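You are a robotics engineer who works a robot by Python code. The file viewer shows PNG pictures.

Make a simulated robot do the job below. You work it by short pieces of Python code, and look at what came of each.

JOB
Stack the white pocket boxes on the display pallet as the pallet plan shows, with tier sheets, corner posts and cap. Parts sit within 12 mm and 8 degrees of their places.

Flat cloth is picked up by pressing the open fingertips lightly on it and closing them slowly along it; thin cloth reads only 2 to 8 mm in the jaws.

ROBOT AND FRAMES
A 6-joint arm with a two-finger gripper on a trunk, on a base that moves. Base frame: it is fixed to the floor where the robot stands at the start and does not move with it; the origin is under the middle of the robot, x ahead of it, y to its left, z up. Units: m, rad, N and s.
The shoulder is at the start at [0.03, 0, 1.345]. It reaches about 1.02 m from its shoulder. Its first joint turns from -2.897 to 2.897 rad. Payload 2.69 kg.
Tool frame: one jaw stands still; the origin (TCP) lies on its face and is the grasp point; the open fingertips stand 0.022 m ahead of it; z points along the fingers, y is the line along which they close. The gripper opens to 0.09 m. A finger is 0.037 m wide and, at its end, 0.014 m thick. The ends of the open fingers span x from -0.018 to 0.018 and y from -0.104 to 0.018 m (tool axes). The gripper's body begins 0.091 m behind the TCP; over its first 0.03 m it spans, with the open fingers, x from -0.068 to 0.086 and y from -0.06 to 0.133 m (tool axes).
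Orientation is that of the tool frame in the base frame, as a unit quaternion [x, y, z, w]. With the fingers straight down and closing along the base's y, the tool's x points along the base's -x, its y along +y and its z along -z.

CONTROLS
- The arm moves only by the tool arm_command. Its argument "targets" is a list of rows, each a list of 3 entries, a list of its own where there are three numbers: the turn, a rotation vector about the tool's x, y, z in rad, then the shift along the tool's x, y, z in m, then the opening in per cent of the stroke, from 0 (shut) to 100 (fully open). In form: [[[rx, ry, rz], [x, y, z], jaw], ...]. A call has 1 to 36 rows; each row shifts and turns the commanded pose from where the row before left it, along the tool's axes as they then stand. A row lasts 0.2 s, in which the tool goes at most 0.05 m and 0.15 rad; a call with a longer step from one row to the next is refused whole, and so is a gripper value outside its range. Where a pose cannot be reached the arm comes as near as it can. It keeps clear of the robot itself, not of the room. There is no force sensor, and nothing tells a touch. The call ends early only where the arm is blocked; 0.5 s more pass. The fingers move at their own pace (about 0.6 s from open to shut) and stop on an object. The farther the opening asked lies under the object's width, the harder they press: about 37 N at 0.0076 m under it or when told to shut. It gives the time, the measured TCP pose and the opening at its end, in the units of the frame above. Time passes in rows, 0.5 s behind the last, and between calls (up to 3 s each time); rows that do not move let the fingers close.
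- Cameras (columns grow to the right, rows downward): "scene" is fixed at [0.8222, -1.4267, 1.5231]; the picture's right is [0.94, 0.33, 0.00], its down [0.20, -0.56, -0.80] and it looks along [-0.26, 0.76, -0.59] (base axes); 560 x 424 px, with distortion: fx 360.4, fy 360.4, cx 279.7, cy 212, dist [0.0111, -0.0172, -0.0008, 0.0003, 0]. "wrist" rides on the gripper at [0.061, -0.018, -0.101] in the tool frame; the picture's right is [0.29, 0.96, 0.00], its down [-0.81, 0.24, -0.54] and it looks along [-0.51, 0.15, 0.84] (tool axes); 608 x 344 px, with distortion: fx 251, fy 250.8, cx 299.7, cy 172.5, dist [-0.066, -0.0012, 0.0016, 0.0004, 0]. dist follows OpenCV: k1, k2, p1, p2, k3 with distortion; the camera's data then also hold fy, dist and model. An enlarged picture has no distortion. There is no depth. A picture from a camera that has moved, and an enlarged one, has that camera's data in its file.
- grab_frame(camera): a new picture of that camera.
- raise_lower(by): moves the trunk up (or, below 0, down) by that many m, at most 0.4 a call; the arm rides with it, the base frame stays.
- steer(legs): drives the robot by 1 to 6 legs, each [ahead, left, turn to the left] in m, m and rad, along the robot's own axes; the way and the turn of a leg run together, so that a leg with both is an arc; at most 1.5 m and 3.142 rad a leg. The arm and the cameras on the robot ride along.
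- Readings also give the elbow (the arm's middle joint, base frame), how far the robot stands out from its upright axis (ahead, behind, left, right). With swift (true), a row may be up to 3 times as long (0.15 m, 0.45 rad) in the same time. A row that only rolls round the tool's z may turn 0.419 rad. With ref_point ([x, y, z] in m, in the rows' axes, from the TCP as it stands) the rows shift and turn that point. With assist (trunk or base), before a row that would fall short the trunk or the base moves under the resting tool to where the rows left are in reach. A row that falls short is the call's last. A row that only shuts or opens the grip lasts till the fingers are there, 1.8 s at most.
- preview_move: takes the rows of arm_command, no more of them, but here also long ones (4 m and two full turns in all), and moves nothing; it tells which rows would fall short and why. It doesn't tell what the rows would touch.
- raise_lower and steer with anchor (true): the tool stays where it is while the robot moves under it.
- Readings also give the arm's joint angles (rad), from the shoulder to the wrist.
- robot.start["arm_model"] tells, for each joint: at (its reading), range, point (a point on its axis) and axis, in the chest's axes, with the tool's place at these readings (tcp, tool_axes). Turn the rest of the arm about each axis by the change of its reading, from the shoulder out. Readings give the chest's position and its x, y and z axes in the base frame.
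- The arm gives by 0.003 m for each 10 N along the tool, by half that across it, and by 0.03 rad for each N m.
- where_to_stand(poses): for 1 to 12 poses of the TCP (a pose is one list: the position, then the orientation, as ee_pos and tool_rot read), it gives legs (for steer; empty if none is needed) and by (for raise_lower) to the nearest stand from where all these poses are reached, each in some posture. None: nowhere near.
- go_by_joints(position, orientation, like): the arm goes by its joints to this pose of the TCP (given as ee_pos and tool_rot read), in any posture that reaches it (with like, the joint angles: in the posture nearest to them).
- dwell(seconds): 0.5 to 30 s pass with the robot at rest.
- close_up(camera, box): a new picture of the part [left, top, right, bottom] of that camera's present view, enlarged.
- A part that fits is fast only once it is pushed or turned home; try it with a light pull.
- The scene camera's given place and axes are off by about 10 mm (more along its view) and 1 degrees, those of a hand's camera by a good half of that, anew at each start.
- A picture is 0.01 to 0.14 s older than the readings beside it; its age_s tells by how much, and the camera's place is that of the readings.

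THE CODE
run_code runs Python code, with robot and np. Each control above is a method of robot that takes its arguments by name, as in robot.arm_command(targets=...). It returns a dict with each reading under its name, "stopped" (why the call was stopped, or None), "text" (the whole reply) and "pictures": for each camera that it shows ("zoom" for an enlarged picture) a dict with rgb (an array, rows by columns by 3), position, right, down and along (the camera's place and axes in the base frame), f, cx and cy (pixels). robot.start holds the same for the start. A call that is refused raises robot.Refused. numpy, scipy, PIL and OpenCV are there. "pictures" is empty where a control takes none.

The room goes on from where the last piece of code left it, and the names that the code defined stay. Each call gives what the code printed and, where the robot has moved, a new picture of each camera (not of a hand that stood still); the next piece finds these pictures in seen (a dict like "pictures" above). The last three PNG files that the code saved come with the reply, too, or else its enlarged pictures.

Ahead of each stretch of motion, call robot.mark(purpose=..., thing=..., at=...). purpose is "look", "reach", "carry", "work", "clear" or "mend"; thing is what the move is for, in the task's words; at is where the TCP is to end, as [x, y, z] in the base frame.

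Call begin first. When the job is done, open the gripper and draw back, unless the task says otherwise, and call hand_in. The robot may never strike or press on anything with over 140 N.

Request:
begin()

```text
The code runs in /workdir/runs/start0.
time: 0.0
ee_pos: [0.2255, -0.4163, 1.1565]
tool_rot: [0.0, 1.0, 0.001, -0.001]
width: 0.0901
joint angles: [1.133, 0.469, 0.0, 2.093, 0.0, 0.579, -1.133]
elbow: [0.1255, -0.1972, 1.6902]
trunk travel left (down, up): [-0.413, 0.127]
robot x, y, heading: [0.0012, 0.0017, 0.001]
stands out: [0.306, 0.27, 0.27, 0.524]
chest position: [0.0026, -0.0029, 1.3437]
chest axes: [[1.0, 0.0, -0.0014], [0.0, 1.0, 0.0022], [0.0014, -0.0022, 1.0]]
at 0 s; pictures: scene, wrist
```

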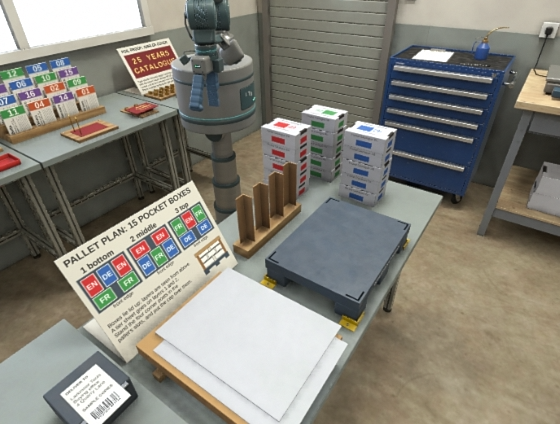

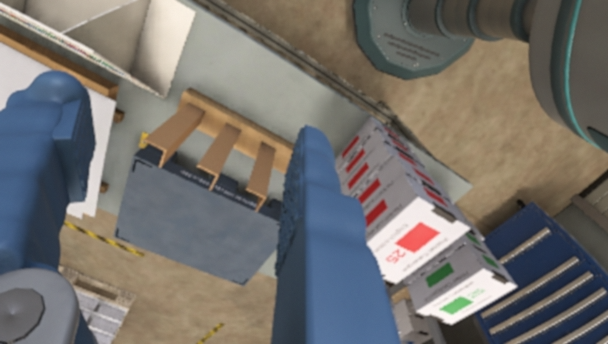

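```python
import json
from PIL import Image
print(robot.start.keys())
for k,v in robot.start.items():
    if k not in('pictures',): print(k, v)
for k,v in robot.start['pictures'].items():
    print(k,{a:b for a,b in v.items() if a!='rgb'})
r=robot.close_up(camera='scene',box=[50,175,250,365])
print(r['text'])
z=r['pictures']['zoom']; print(z['rgb'].shape,{a:b for a,b in z.items() if a!='rgb'})
```

```text
dict_keys(['stopped', 'text', 'time', 'ee_pos', 'tool_rot', 'width', 'joint angles', 'elbow', 'trunk travel left (down, up)', 'robot x, y, heading', 'stands out', 'chest position', 'chest axes', 'pictures', 'arm_model'])
stopped None
text time: 0.0
ee_pos: [0.2255, -0.4163, 1.1565]
tool_rot: [0.0, 1.0, 0.001, -0.001]
width: 0.0901
joint angles: [1.133, 0.469, 0.0, 2.093, 0.0, 0.579, -1.133]
elbow: [0.1255, -0.1972, 1.6902]
trunk travel left (down, up): [-0.413, 0.127]
robot x, y, heading: [0.0012, 0.0017, 0.001]
stands out: [0.306, 0.27, 0.27, 0.524]
chest position: [0.0026, -0.0029, 1.3437]
chest axes: [[1.0, 0.0, -0.0014], [0.0, 1.0, 0.0022], [0.0014, -0.0022, 1.0]]
time 0.0
ee_pos [0.2255, -0.4163, 1.1565]
tool_rot [0.0, 1.0, 0.001, -0.001]
width 0.0901
joint angles [1.133, 0.469, 0.0, 2.093, 0.0, 0.579, -1.133]
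elbow [0.1255, -0.1972, 1.6902]
trunk travel left (down, up) [-0.413, 0.127]
robot x, y, heading [0.0012, 0.0017, 0.001]
stands out [0.306, 0.27, 0.27, 0.524]
chest position [0.0026, -0.0029, 1.3437]
chest axes [[1.0, 0.0, -0.0014], [0.0, 1.0, 0.0022], [0.0014, -0.0022, 1.0]]
arm_model {'at': [1.13307, 0.4688, 0.0, 2.09248, -0.00035, 0.5791, -1.13289], 'range': [[-2.86234, 2.86234], [-1.46608, 2.05949], [0.0, 0.0], [0.03491, 2.56563], [-2.86234, 2.86234], [-2.00713, 2.00713], [-3.00197, 3.00197]], 'point': [[0.0283, 0.0026, -0.1724], [0.0281, 0.003, 0.0007], [0.0512, -0.0466, 0.1094], [0.1202, -0.1942, 0.3453], [0.1622, -0.2838, 0.267], [0.2216, -0.4107, 0.0545], [0.2218, -0.4109, -0.0155]], 'axis': [[0.0014, -0.0022, -1.0], [0.9057, 0.4238, 0.0003], [0.0, 0.0, 0.0], [0.9057, 0.4238, 0.0003], [0.2336, -0.4985, -0.8349], [0.9056, 0.4241, 0.0002], [0.0017, -0.0033, -1.0]], 'slides': [False, False, False, False, False, False, False], 'tcp': [0.222, -0.4115, -0.1835], 'tool_axes': [[-1.0, 0.0, -0.0017], [0.0, 1.0, -0.0033], [0.0017, -0.0033, -1.0]]}
scene {'position': array([ 0.8222, -1.4267,  1.5231]), 'right': array([0.9446, 0.3282, 0.    ]), 'down': array([ 0.195 , -0.5612, -0.8044]), 'along': array([-0.264 ,  0.7598, -0.5941]), 'f': 360.4, 'cx': 279.7, 'cy': 212.0, 'fy': 360.4, 'dist': array([ 0.0111, -0.0172, -0.0008,  0.0003,  0.    ]), 'model': 'radial', 'age_s': 0.017}
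wrist {'position': array([ 0.1659, -0.435 ,  1.2576]), 'right': array([-2.878e-01,  9.577e-01,  3.000e-04]), 'down': array([0.8095, 0.2431, 0.5345]), 'along': array([ 0.5117,  0.154 , -0.8453]), 'f': 251.0, 'cx': 299.7, 'cy': 172.5, 'fy': 250.8, 'dist': array([-0.066 , -0.0012,  0.0016,  0.0004,  0.    ]), 'model': 'radial', 'age_s': 0.035}
2.21 times; it has an f, cx and cy of its own
(420, 560, 3) {'position': array([ 0.8222, -1.4267,  1.5231]), 'right': array([0.9446, 0.3282, 0.    ]), 'down': array([ 0.195 , -0.5612, -0.8044]), 'along': array([-0.264 ,  0.7598, -0.5941]), 'f': 795.7, 'cx': 566.4, 'cy': 81.5, 'age_s': 0.017}
at 0 s; pictures: 002_zoom.png
```

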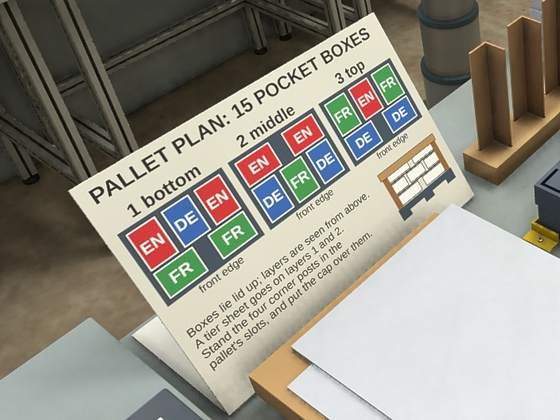

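```python
def cu(cam,box,name=None):
    r=robot.close_up(camera=cam,box=box); z=r['pictures']['zoom']
    if name: Image.fromarray(z['rgb']).save(name)
    return z
Z={}
Z['plan']=cu('scene',[70,190,170,300])
Z['plan2']=cu('scene',[150,185,245,280])
Z['plan3']=cu('scene',[110,260,230,350])
```

```text
at 0 s; pictures: 003_zoom.png, 004_zoom.png, 005_zoom.png
```

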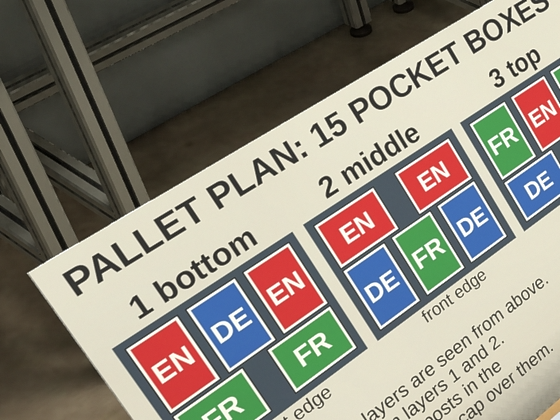

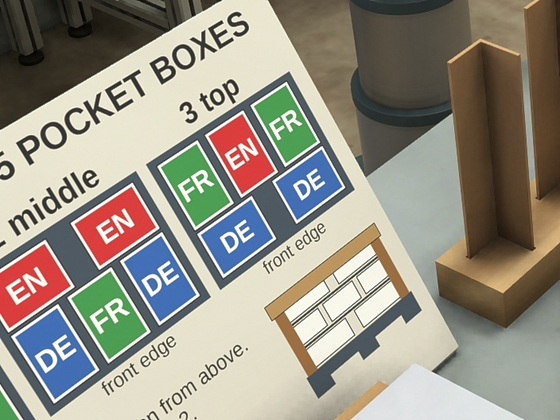

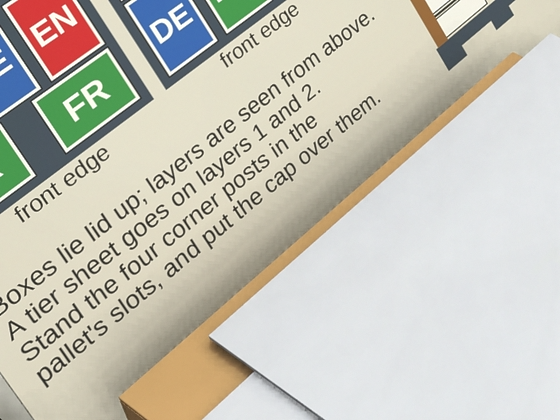

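```python
Z['boxes']=cu('scene',[250,95,410,215])
Z['pallet']=cu('scene',[255,190,425,335])
Z['posts']=cu('scene',[215,150,330,265])
```

```text
at 0 s; pictures: 006_zoom.png, 007_zoom.png, 008_zoom.png
```

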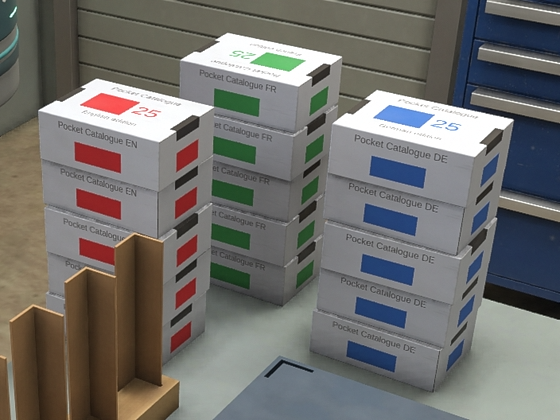

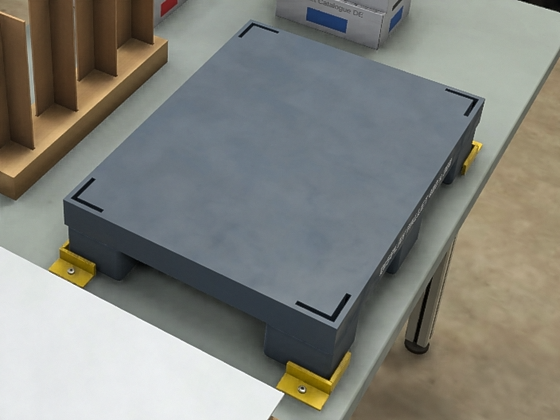

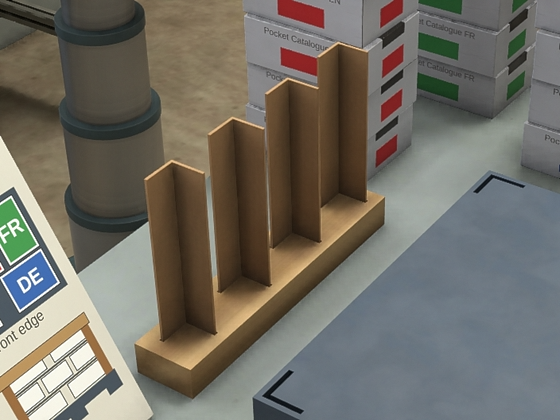

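```python
Z['sheets']=cu('scene',[125,255,365,424])
Z['w1']=cu('wrist',[100,60,320,300])
Z['w2']=cu('wrist',[0,0,220,240])
```

```text
at 0 s; pictures: 009_zoom.png, 010_zoom.png, 011_zoom.png
```

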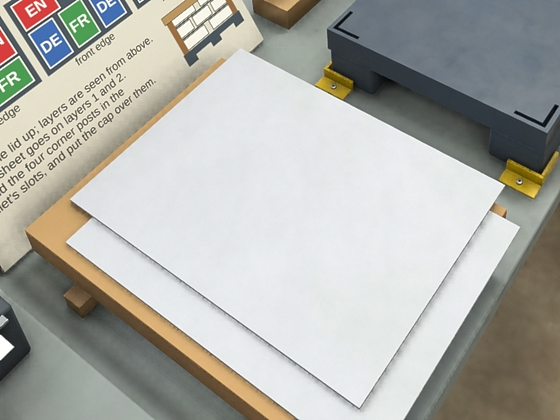

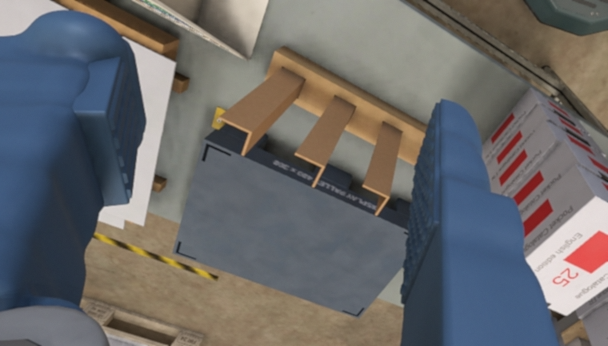

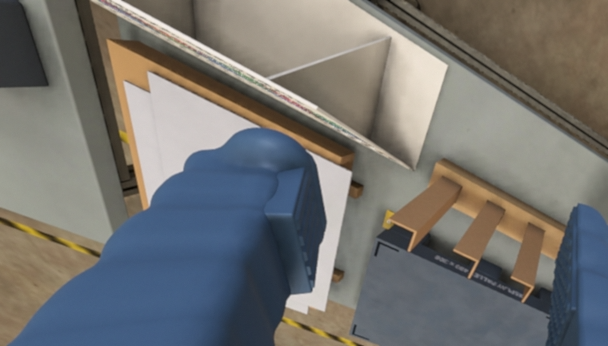

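```python
Z['p1']=cu('scene',[345,225,425,325])
Z['p2']=cu('wrist',[150,150,290,240])
Z['p3']=cu('scene',[255,255,375,345])
```

```text
at 0 s; pictures: 012_zoom.png, 013_zoom.png, 014_zoom.png
```

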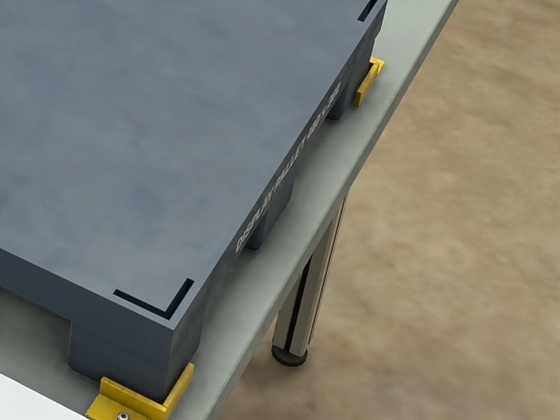

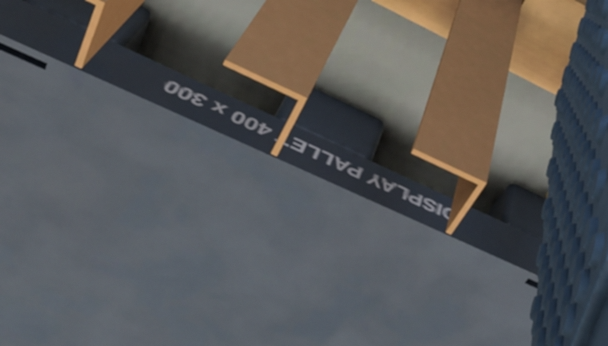

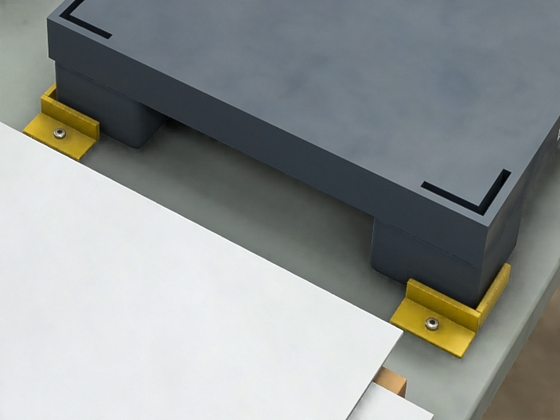

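```python
import cv2, pickle
from scipy.spatial.transform import Rotation as Rot
from scipy.optimize import least_squares
def camR(c): return np.array([c['right'],c['down'],c['along']],float).T  # cam->world
def Kd(c):
    K=np.array([[c['f'],0,c['cx']],[0,c.get('fy',c['f']),c['cy']],[0,0,1.]])
    d=np.array(c.get('dist',np.zeros(5)),float)
    return K,d
def ray(c,uv):
    K,d=Kd(c)
    p=cv2.undistortPointsIter(np.array(uv,float).reshape(-1,1,2),K,d,None,None,(3,50,1e-9)).reshape(2)
    v=camR(c)@np.array([p[0],p[1],1.]); return np.array(c['position'],float),v/np.linalg.norm(v)
def onz(c,uv,z):
    o,v=ray(c,uv); return o+v*(z-o[2])/v[2]
def proj(c,P):
    K,d=Kd(c); P=np.atleast_2d(np.array(P,float))
    Q=(P-np.array(c['position']))@camR(c)
    uv,_=cv2.projectPoints(Q.reshape(-1,1,3),np.zeros(3),np.zeros(3),K,d); return uv.reshape(-1,2)
def tri(obs):
    A=np.zeros((3,3));b=np.zeros(3);L=[]
    for c,uv in obs:
        o,v=ray(c,uv);M=np.eye(3)-np.outer(v,v);A+=M;b+=M@o;L.append((M,o))
    P=np.linalg.solve(A,b); return P,[float(np.linalg.norm(M@(P-o))) for M,o in L]
np.set_printoptions(precision=4,suppress=True,linewidth=150)
# pallet corners
zp=Z['pallet']; w=Z['w1']
print('(-x,-y)',tri([(zp,(64,199)),(w,(204,139))]))
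print('(+x,-y)',tri([(zp,(337,328)),(w,(173,253))]))
print('(+x,+y)',tri([(zp,(485,98)),(w,(360,317))]))
for z in (0.70,0.75,0.8,0.85):
    P=[onz(zp,uv,z) for uv in [(64,199),(337,328),(485,98),(251,20)]]
    print(z,np.array(P)[:,:2].ravel(),[round(float(np.linalg.norm(P[i]-P[i-1])),4) for i in range(4)])
Z['w3']=cu('wrist',[320,100,540,344])
Z['b1']=cu('scene',[255,110,325,200])
Z['b2']=cu('scene',[325,110,405,210])
```

```text
(-x,-y) (array([ 0.5243, -0.7128,  0.7791]), [0.005198219639568551, 0.005198219639568613])
(+x,-y) (array([ 0.8153, -0.7884,  0.7821]), [0.0031027820284914554, 0.00310278202849155])
(+x,+y) (array([ 0.9254, -0.3905,  0.776 ]), [2.551966418908532e-05, 2.551966418911612e-05])
0.7 [ 0.4966 -0.6322  0.8168 -0.7142  0.9359 -0.2851  0.6158 -0.2091] [0.4396, 0.3306, 0.4454, 0.329]
0.75 [ 0.5163 -0.6805  0.8172 -0.7575  0.929  -0.3544  0.6283 -0.2831] [0.4129, 0.3105, 0.4183, 0.309]
0.8 [ 0.5361 -0.7288  0.8175 -0.8008  0.9221 -0.4238  0.6409 -0.357 ] [0.3862, 0.2904, 0.3913, 0.289]
0.85 [ 0.5559 -0.777   0.8178 -0.8441  0.9152 -0.4931  0.6534 -0.431 ] [0.3595, 0.2703, 0.3642, 0.2691]
at 0 s; pictures: 015_zoom.png, 016_zoom.png, 017_zoom.png
```

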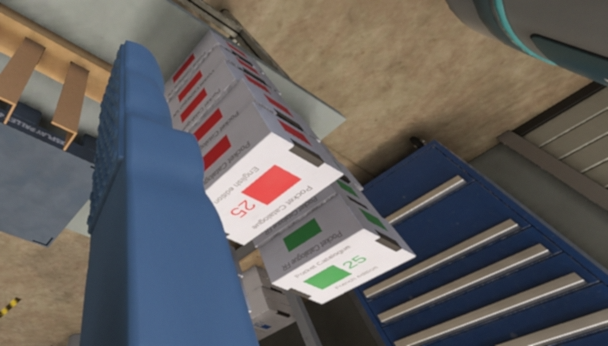

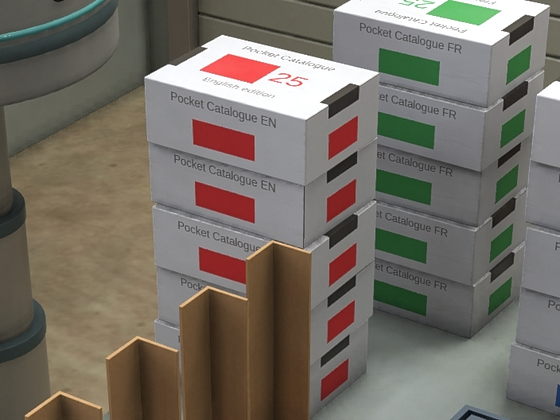

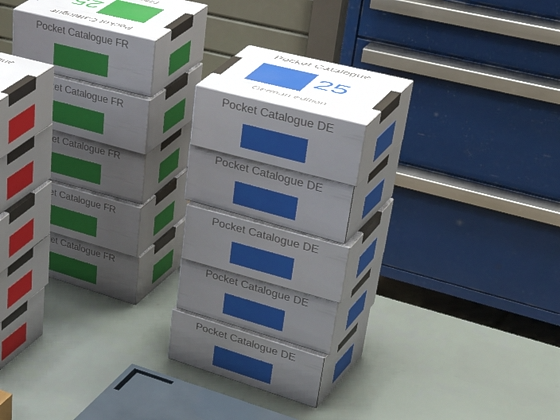

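```python
b1=Z['b1'];b2=Z['b2'];w3=Z['w3'];ps=Z['posts'];w1=Z['w1'];sh=Z['sheets'];w2=Z['w2']
# EN top corners
print('EN back-right(+y,-x)',tri([(b1,(221,35)),(w3,(343,174))]))
print('EN (-y,-x)',tri([(b1,(145,76)),(w3,(271,131))]))
for z in (1.0,1.03,1.06):
    print(z)
    for nm,c,pts in [('EN',b1,[(145,76),(303,120),(378,72),(221,35)]),('DE',b2,[(196,86),(364,123),(412,80),(252,46)]),('FR',Z['boxes'],[(180,58),(298,84),(342,56),(229,33)])]:
        P=np.array([onz(c,uv,z) for uv in pts]);print(nm,P[:,:2].ravel(),[round(float(np.linalg.norm(P[i]-P[i-1])),4) for i in range(4)])
# posts top apex
print('post1',tri([(ps,(172,161)),(w1,(249,130))]))
print('post2',tri([(ps,(234,118)),(w1,(324,163))]))
print('post3',tri([(ps,(288,79)),(w1,(386,196))]))
print('sheet corner',tri([(sh,(241,48)),(w2,(352,171))]), tri([(sh,(69,200)),(w2,(147,71))]))
print('sheet corner',tri([(sh,(505,185)),(w2,(307,315))]))
print('sheet2 corner',tri([(sh,(66,241)),(w2,(124,82))]),tri([(sh,(520,226)),(w2,(325,311))]))
print('cap corner',tri([(sh,(25,228)),(w2,(107,40))]))
print('rack',tri([(ps,(135,343)),(w1,(274,52))]))
```

```text
EN back-right(+y,-x) (array([ 0.355 , -0.0959,  0.9691]), [0.010303078698890562, 0.01030307869889069])
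EN (-y,-x) (array([ 0.3266, -0.2081,  0.9672]), [0.005257095513564924, 0.0052570955135648155])
1.0
EN [ 0.3564 -0.29    0.495  -0.3264  0.5238 -0.2237  0.3843 -0.1933] [0.1007, 0.1432, 0.1067, 0.1428]
DE [ 0.6486 -0.2273  0.7889 -0.2544  0.8182 -0.1554  0.6789 -0.1262] [0.1055, 0.143, 0.1032, 0.1423]
FR [ 0.4532 -0.1054  0.5936 -0.1361  0.6231 -0.0399  0.485  -0.0109] [0.0997, 0.1438, 0.1006, 0.1412]
1.03
EN [ 0.3832 -0.3552  0.5137 -0.3895  0.5409 -0.2927  0.4094 -0.264 ] [0.0949, 0.135, 0.1005, 0.1346]
DE [ 0.6585 -0.2961  0.7908 -0.3216  0.8185 -0.2283  0.6871 -0.2008] [0.0995, 0.1348, 0.0973, 0.1342]
FR [ 0.4743 -0.1812  0.6067 -0.2101  0.6345 -0.1195  0.5043 -0.0921] [0.094, 0.1356, 0.0948, 0.1331]
1.06
EN [ 0.4099 -0.4204  0.5325 -0.4526  0.5581 -0.3617  0.4345 -0.3347] [0.0891, 0.1268, 0.0944, 0.1264]
DE [ 0.6685 -0.3649  0.7928 -0.3888  0.8187 -0.3012  0.6953 -0.2754] [0.0934, 0.1266, 0.0914, 0.126]
FR [ 0.4955 -0.2569  0.6199 -0.2841  0.6459 -0.199   0.5236 -0.1733] [0.0883, 0.1273, 0.089, 0.125]
post1 (array([ 0.4052, -0.5885,  0.9032]), [0.0057020683120355365, 0.005702068312035491])
post2 (array([ 0.4281, -0.5001,  0.8988]), [0.004216797164939142, 0.004216797164939118])
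post3 (array([ 0.4526, -0.4158,  0.8996]), [0.00040049496073646997, 0.0004004949607364402])
sheet corner (array([ 0.4188, -0.7581,  0.7527]), [0.008629720829391722, 0.008629720829391776]) (array([ 0.3456, -1.0231,  0.7582]), [0.009252884558971407, 0.009252884558971502])
sheet corner (array([ 0.782 , -0.8736,  0.7809]), [0.006665827704153104, 0.006665827704153406])
sheet2 corner (array([ 0.3714, -1.0643,  0.757 ]), [0.008389685016183049, 0.008389685016183208]) (array([ 0.8096, -0.8759,  0.7313]), [0.00011012588978069222, 0.00011012588978076217])
cap corner (array([ 0.3198, -1.064 ,  0.7541]), [0.00925084256189719, 0.009250842561897354])
rack (array([ 0.3727, -0.63  ,  0.7238]), [0.007549913137078028, 0.0075499131370779385])
at 0 s; pictures: none, as the robot has not moved
```

```python
Z['b3']=cu('scene',[365,120,405,170])
Z['b4']=cu('scene',[285,115,330,165])
Z['b5']=cu('wrist',[410,170,500,260])
```

```text
at 0 s; pictures: 018_zoom.png, 019_zoom.png, 020_zoom.png
```

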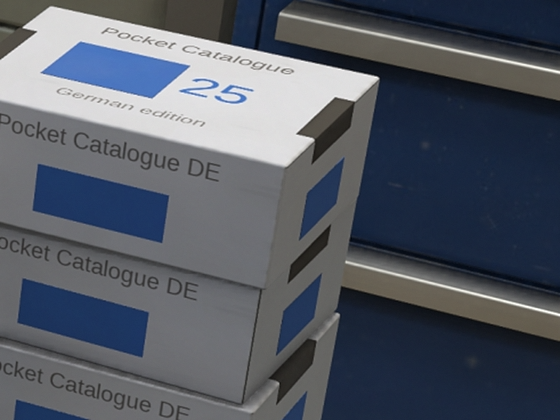

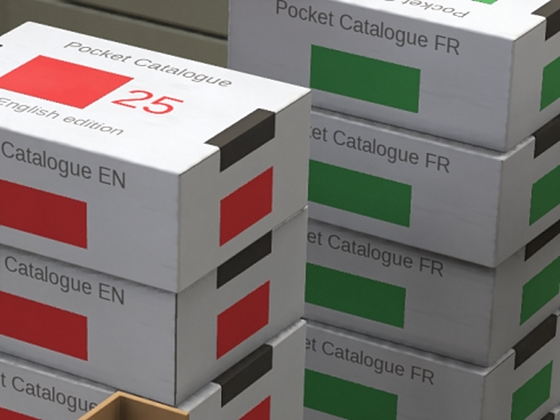

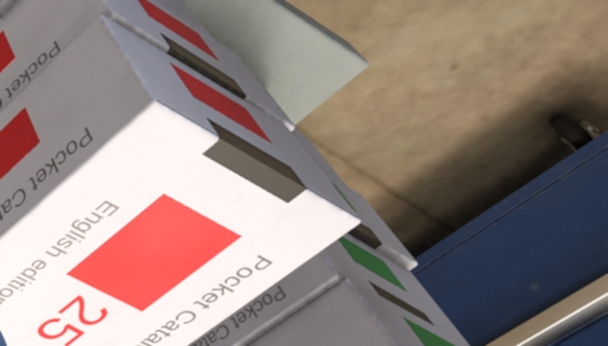

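```python
Z['g1']=cu('scene',[150,0,270,130])
Z['g2']=cu('wrist',[0,50,420,344])
Z['g3']=cu('scene',[0,300,170,424])
```

```text
at 0 s; pictures: 021_zoom.png, 022_zoom.png, 023_zoom.png
```

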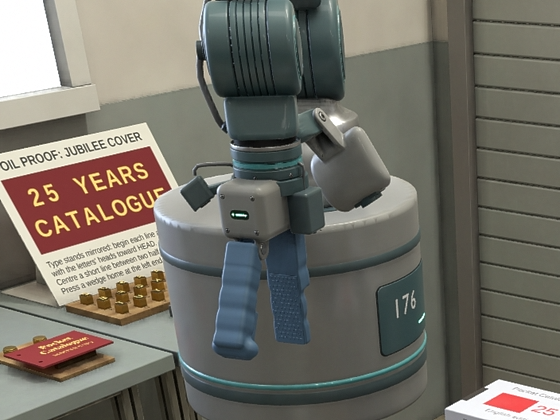

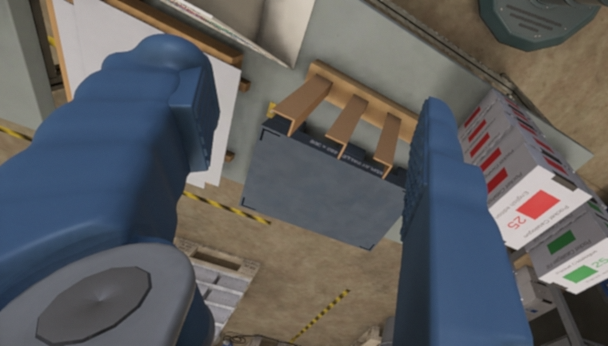

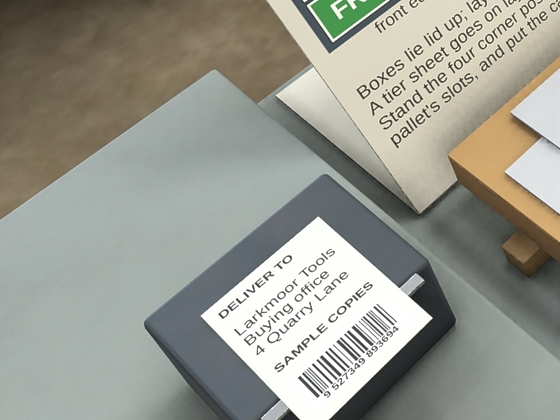

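```python
Z['g4']=cu('scene',[175,35,235,115])
Z['g5']=cu('wrist',[0,60,160,344])
# DE stack bottom & top
for zt in (0.69,0.70,0.71):
    Pb=np.array([onz(b2,uv,zt) for uv in [(168,358),(318,407),(364,360)]])
    print(zt,Pb.ravel(),np.linalg.norm(Pb[0]-Pb[1]),np.linalg.norm(Pb[2]-Pb[1]))
    o,v=ray(b2,(364,123)); t=((Pb[1]-o)[:2]@v[:2])/(v[:2]@v[:2]); print(' top',o+t*v)
# pallet height
zp3=Z['p3']
top=onz(zp3,(488,226),0.778); print(top)
for uv in [(487,255),(465,357)]:
    o,v=ray(zp3,uv); t=((top-o)[:2]@v[:2])/(v[:2]@v[:2]); print(o+t*v)
tcp=np.array(robot.start['ee_pos']);R0=Rot.from_quat(robot.start['tool_rot']).as_matrix()
pts=[(0,0,0),(0,0,0.022),(0,-0.09,0),(0,-0.09,0.022),(0,-0.104,0.022),(0,0.018,0.022),(0,0,-0.091),(0.061,-0.018,-0.101)]
print(proj(Z['g4'],tcp+np.array(pts)@R0.T))
print(proj(robot.start['pictures']['wrist'],tcp+np.array(pts[:-2])@R0.T))
```

```text
0.69 [ 0.6436 -0.1714  0.69    0.7942 -0.2069  0.69    0.8267 -0.1115  0.69  ] 0.15471544783294214 0.10077885468269415
 top [ 0.7876 -0.2071  0.9789]
0.7 [ 0.6457 -0.1865  0.7     0.7945 -0.2215  0.7     0.8266 -0.1273  0.7   ] 0.15285834246944496 0.09956916971471083
 top [ 0.788  -0.2217  0.9854]
0.71 [ 0.6479 -0.2015  0.71    0.7948 -0.2362  0.71    0.8266 -0.1431  0.71  ] 0.15100123710594796 0.09835948474672751
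 top [ 0.7884 -0.2364  0.992 ]
[ 0.8173 -0.7824  0.778 ]
[ 0.8199 -0.7824  0.7541]
[ 0.8192 -0.7824  0.6592]
[[287.4521 284.4231]
 [291.78   320.7539]
 [210.7801 332.9145]
 [216.3041 370.9408]
 [203.7035 379.3194]
 [305.818  311.4196]
 [268.4425 124.8478]
 [155.9705 104.8813]]
[[301.2329 169.871 ]
 [301.1134 148.7446]
 [105.6736 120.0912]
 [133.1324 104.4949]
 [106.4696  97.7083]
 [331.913  157.0797]]
at 0 s; pictures: 024_zoom.png, 025_zoom.png
```

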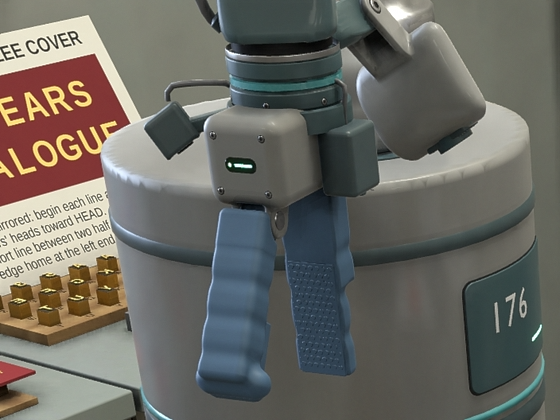

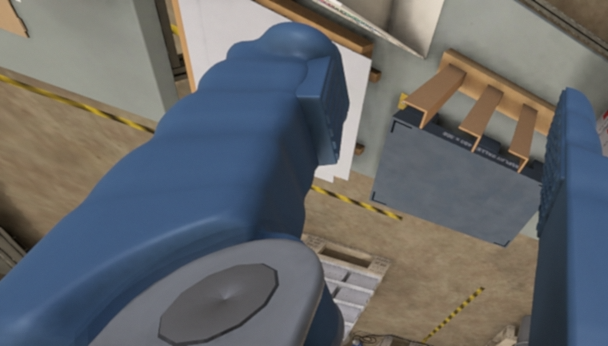

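```python
# board corners in the zoom [50,175,250,365]
zb=cu('scene',[50,175,250,365])
TL=(69,189);TR=(374,13);BR=(474,203);BL=(229,414)
# board plane from rectangle constraint
o=np.array(zb['position']);rs=[ray(zb,uv)[1] for uv in (TL,TR,BR,BL)]
A=np.array([rs[0],-rs[1],rs[2],-rs[3]]).T
t=np.linalg.svd(A)[2][-1];t=t/t[0]
s=(0.70-o[2])/(rs[3][2]*t[3]); B=np.array([o+s*t[i]*rs[i] for i in range(4)]);print(B)
print(np.linalg.norm(B[1]-B[0]),np.linalg.norm(B[3]-B[0]),np.degrees(np.arccos((B[1]-B[0])@(B[3]-B[0])/np.linalg.norm(B[1]-B[0])/np.linalg.norm(B[3]-B[0]))))
def rectify(cams,O,ex,ey,W,H,res):
    # image of plane O+ex*x+ey*y, x in[0,W], y in [0,H]
    xs=np.arange(int(W/res))*res; ys=np.arange(int(H/res))*res
    X,Y=np.meshgrid(xs,ys); P=O+X[...,None]*ex+Y[...,None]*ey
    out=np.zeros(X.shape+(3,),np.uint8)
    for c in cams:
        Q=(P-np.array(c['position']))@camR(c); x=Q[...,0]/Q[...,2];y=Q[...,1]/Q[...,2]
        K,d=Kd(c); r2=x*x+y*y; k=1+d[0]*r2+d[1]*r2*r2
        xd=x*k+2*d[2]*x*y+d[3]*(r2+2*x*x); yd=y*k+d[2]*(r2+2*y*y)+2*d[3]*x*y
        u=(K[0,0]*xd+K[0,2]).astype(np.float32);v=(K[1,1]*yd+K[1,2]).astype(np.float32)
        im=cv2.remap(c['rgb'],u,v,cv2.INTER_CUBIC)
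        m=(u>0)&(v>0)&(u<c['rgb'].shape[1]-1)&(v<c['rgb'].shape[0]-1)&(Q[...,2]>0)&(r2<3)
        out[m]=im[m]
    return out
ex=(B[1]-B[0]);W=np.linalg.norm(ex);ex/=W;ey=(B[3]-B[0]);H=np.linalg.norm(ey);ey/=H
zs=[zb,cu('scene',[70,235,163,305]),cu('scene',[108,212,201,282]),cu('scene',[150,190,243,260])]
im=rectify(zs,B[0],ex,ey,W,H,W/1400);Image.fromarray(im).save('plan.png');planim=im
```

```text
[[ 0.1661 -1.0473  0.9663]
 [ 0.2921 -0.6681  0.9767]
 [ 0.4324 -0.7058  0.7104]
 [ 0.3063 -1.085   0.7   ]]
0.39980455637350065 0.30330937461136265 89.71963333432991
at 0 s; pictures: plan.png
```

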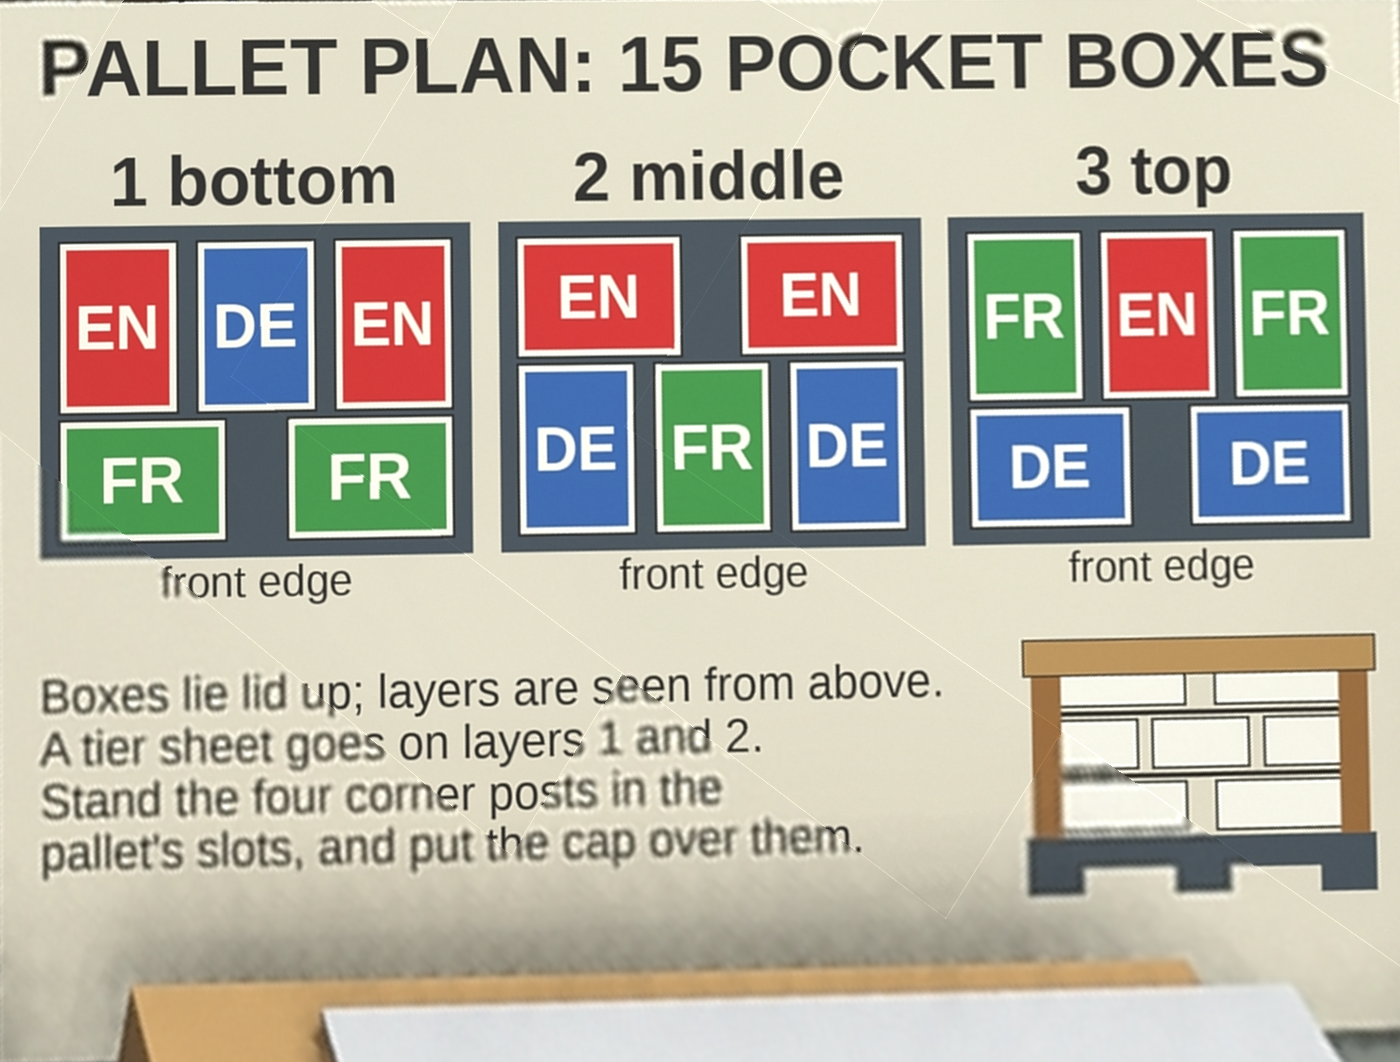

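```python
from scipy import ndimage as ndi
g=planim.astype(float)
dark=(g.sum(2)<420)
lab,n=ndi.label(dark)
def fitquad(mask):
    cs,_=cv2.findContours(mask.astype(np.uint8),cv2.RETR_EXTERNAL,cv2.CHAIN_APPROX_NONE)
    c=max(cs,key=len)[:,0,:].astype(float)
    ap=cv2.approxPolyDP(c.astype(np.float32).reshape(-1,1,2),0.03*len(c),True)[:,0,:]
    if len(ap)!=4: return None
    L=[]
    for i in range(4):
        a,b=ap[i],ap[(i+1)%4];d=(b-a)/np.linalg.norm(b-a);s=(c-a)@d;e=np.abs((c-a)@np.array([-d[1],d[0]]))
        p=c[(s>0.12*np.linalg.norm(b-a))&(s<0.88*np.linalg.norm(b-a))&(e<6)]
        m=p.mean(0);v=np.linalg.svd(p-m)[2][1]
        if v@(m-ap.mean(0))<0:v=-v
        L.append((v,v@m+0.5))
    Q=np.array([np.linalg.solve([L[i-1][0],L[i][0]],[L[i-1][1],L[i][1]]) for i in range(4)])
    m=Q.mean(0);return Q[np.argsort(np.arctan2(*(Q-m).T[::-1]))]
for seed in [(255,480),(710,290),(1160,470)]:
    m=ndi.binary_fill_holes(lab==lab[seed[1],seed[0]]);Q=fitquad(m)
    Hh=cv2.getPerspectiveTransform(Q.astype(np.float32),np.float32([[-200,-150],[200,-150],[200,150],[-200,150]]))
    inner=ndi.binary_fill_holes(ndi.binary_erosion(m,iterations=4)&(g.min(2)>150))
    l2,n2=ndi.label(inner)
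    for i in range(1,n2+1):
        if (l2==i).sum()>5000:
            q=fitquad(l2==i);p=cv2.perspectiveTransform(q.reshape(-1,1,2),Hh)[:,0]
            print(p.mean(0).round(1),(p[1,0]+p[2,0]-p[0,0]-p[3,0]).round(1)/2,(p[2,1]+p[3,1]-p[0,1]-p[1,1]).round(1)/2)
    print()
Image.fromarray(planim[610:920,1000:1400]).resize((1200,930),Image.BICUBIC).save('side.png')
```

```text
[128.1 -58.5] 106.55 152.05
[  0.7 -58.2] 107.65 152.3
[-127.5  -58.1] 107.6 152.8
[105.7  79.8] 151.35 107.5
[-105.2   80.4] 151.85 107.25

[105.2 -81. ] 152.6 107.4
[-105.8  -80.9] 152.55 107.3
[127.7  57.6] 107.3 152.75
[-0.4 57.6] 106.3 152.1
[-128.5   57.7] 107.2 152.5

[127.8 -58.3] 107.4 152.55
[ -0.  -58.3] 107.45 152.5
[-127.8  -58.3] 107.35 152.55
[105.5  80.2] 151.8 107.3
[-105.5   80.1] 151.75 107.35
at 0 s; pictures: side.png
```

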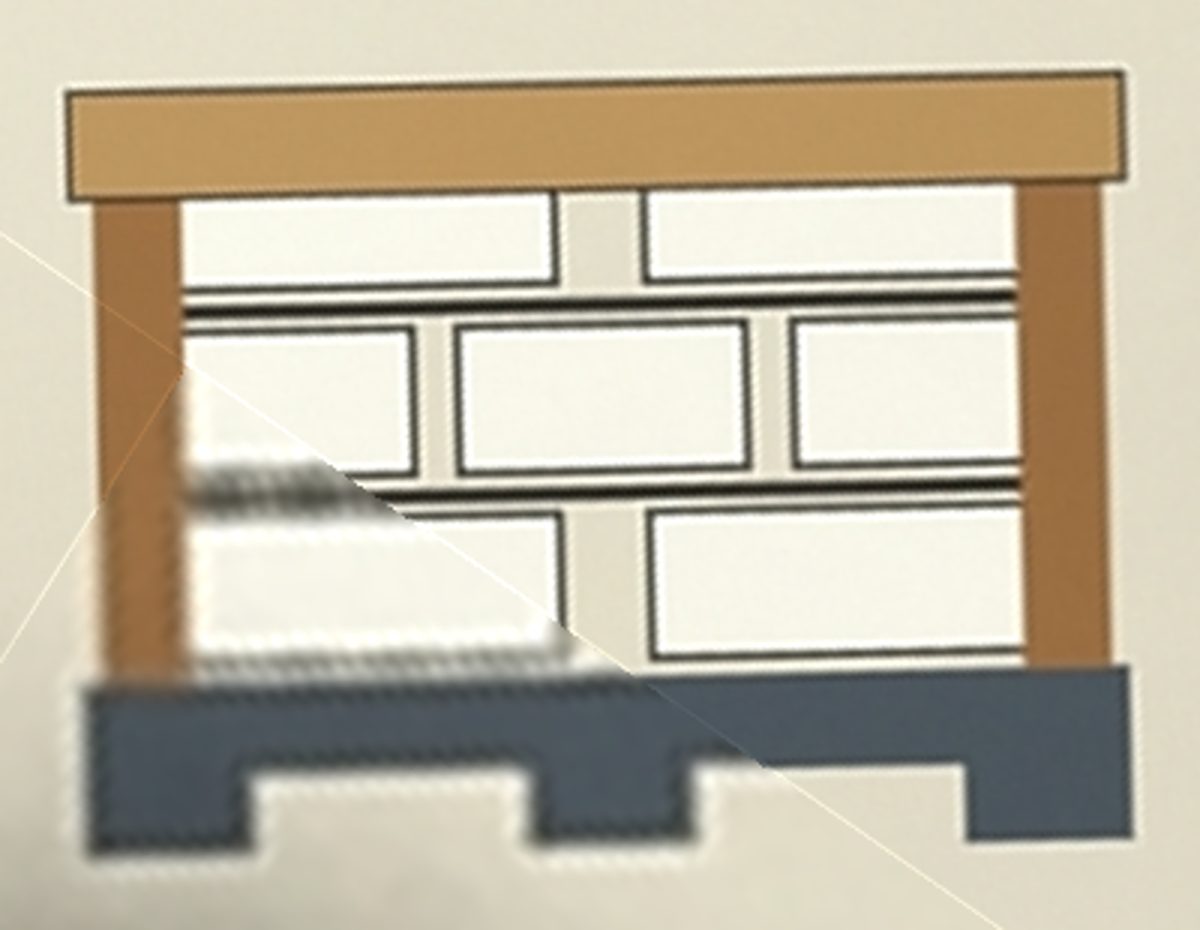

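```python
import time
import os; print(os.cpu_count())
S0=robot.start['pictures']['scene'];W0=robot.start['pictures']['wrist']
# sharp tiles of the scene
tiles=[]
for x0 in range(0,560,112):
    for y0 in range(0,424,85):
        tiles.append(cu('scene',[max(0,x0-14),max(0,y0-10),min(560,x0+126),min(424,y0+95)]))
wt=[]
for x0 in range(0,608,152):
    for y0 in range(0,344,86):
        wt.append(cu('wrist',[max(0,x0-14),max(0,y0-8),min(608,x0+166),min(344,y0+94)]))
def mosaic(ts,c0,s=4):
    H,W=c0['rgb'].shape[:2];f=c0['f']*s;cx=(c0['cx']+.5)*s-.5;cy=(c0['cy']+.5)*s-.5
    out=np.zeros((H*s,W*s,3),np.uint8)
    for t in ts:
        k=f/t['f'];M=np.array([[k,0,cx-k*t['cx']],[0,k,cy-k*t['cy']]])
        im=cv2.warpAffine(t['rgb'],M,(W*s,H*s),flags=cv2.INTER_CUBIC)
        m=np.zeros(t['rgb'].shape[:2],np.uint8);m[4:-4,4:-4]=1
        m=cv2.warpAffine(m,M,(W*s,H*s),flags=cv2.INTER_NEAREST)>0;out[m]=im[m]
    return dict(rgb=out,position=c0['position'],right=c0['right'],down=c0['down'],along=c0['along'],f=f,cx=cx,cy=cy)
SM0=mosaic(tiles,S0);WM0=mosaic(wt,W0)
Image.fromarray(SM0['rgb'][300:1696,400:1900]).save('sm.png')
Image.fromarray(WM0['rgb']).resize((1824,1032)).save('wm.png')
```

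```text
2
at 0 s; pictures: sm.png, wm.png
```

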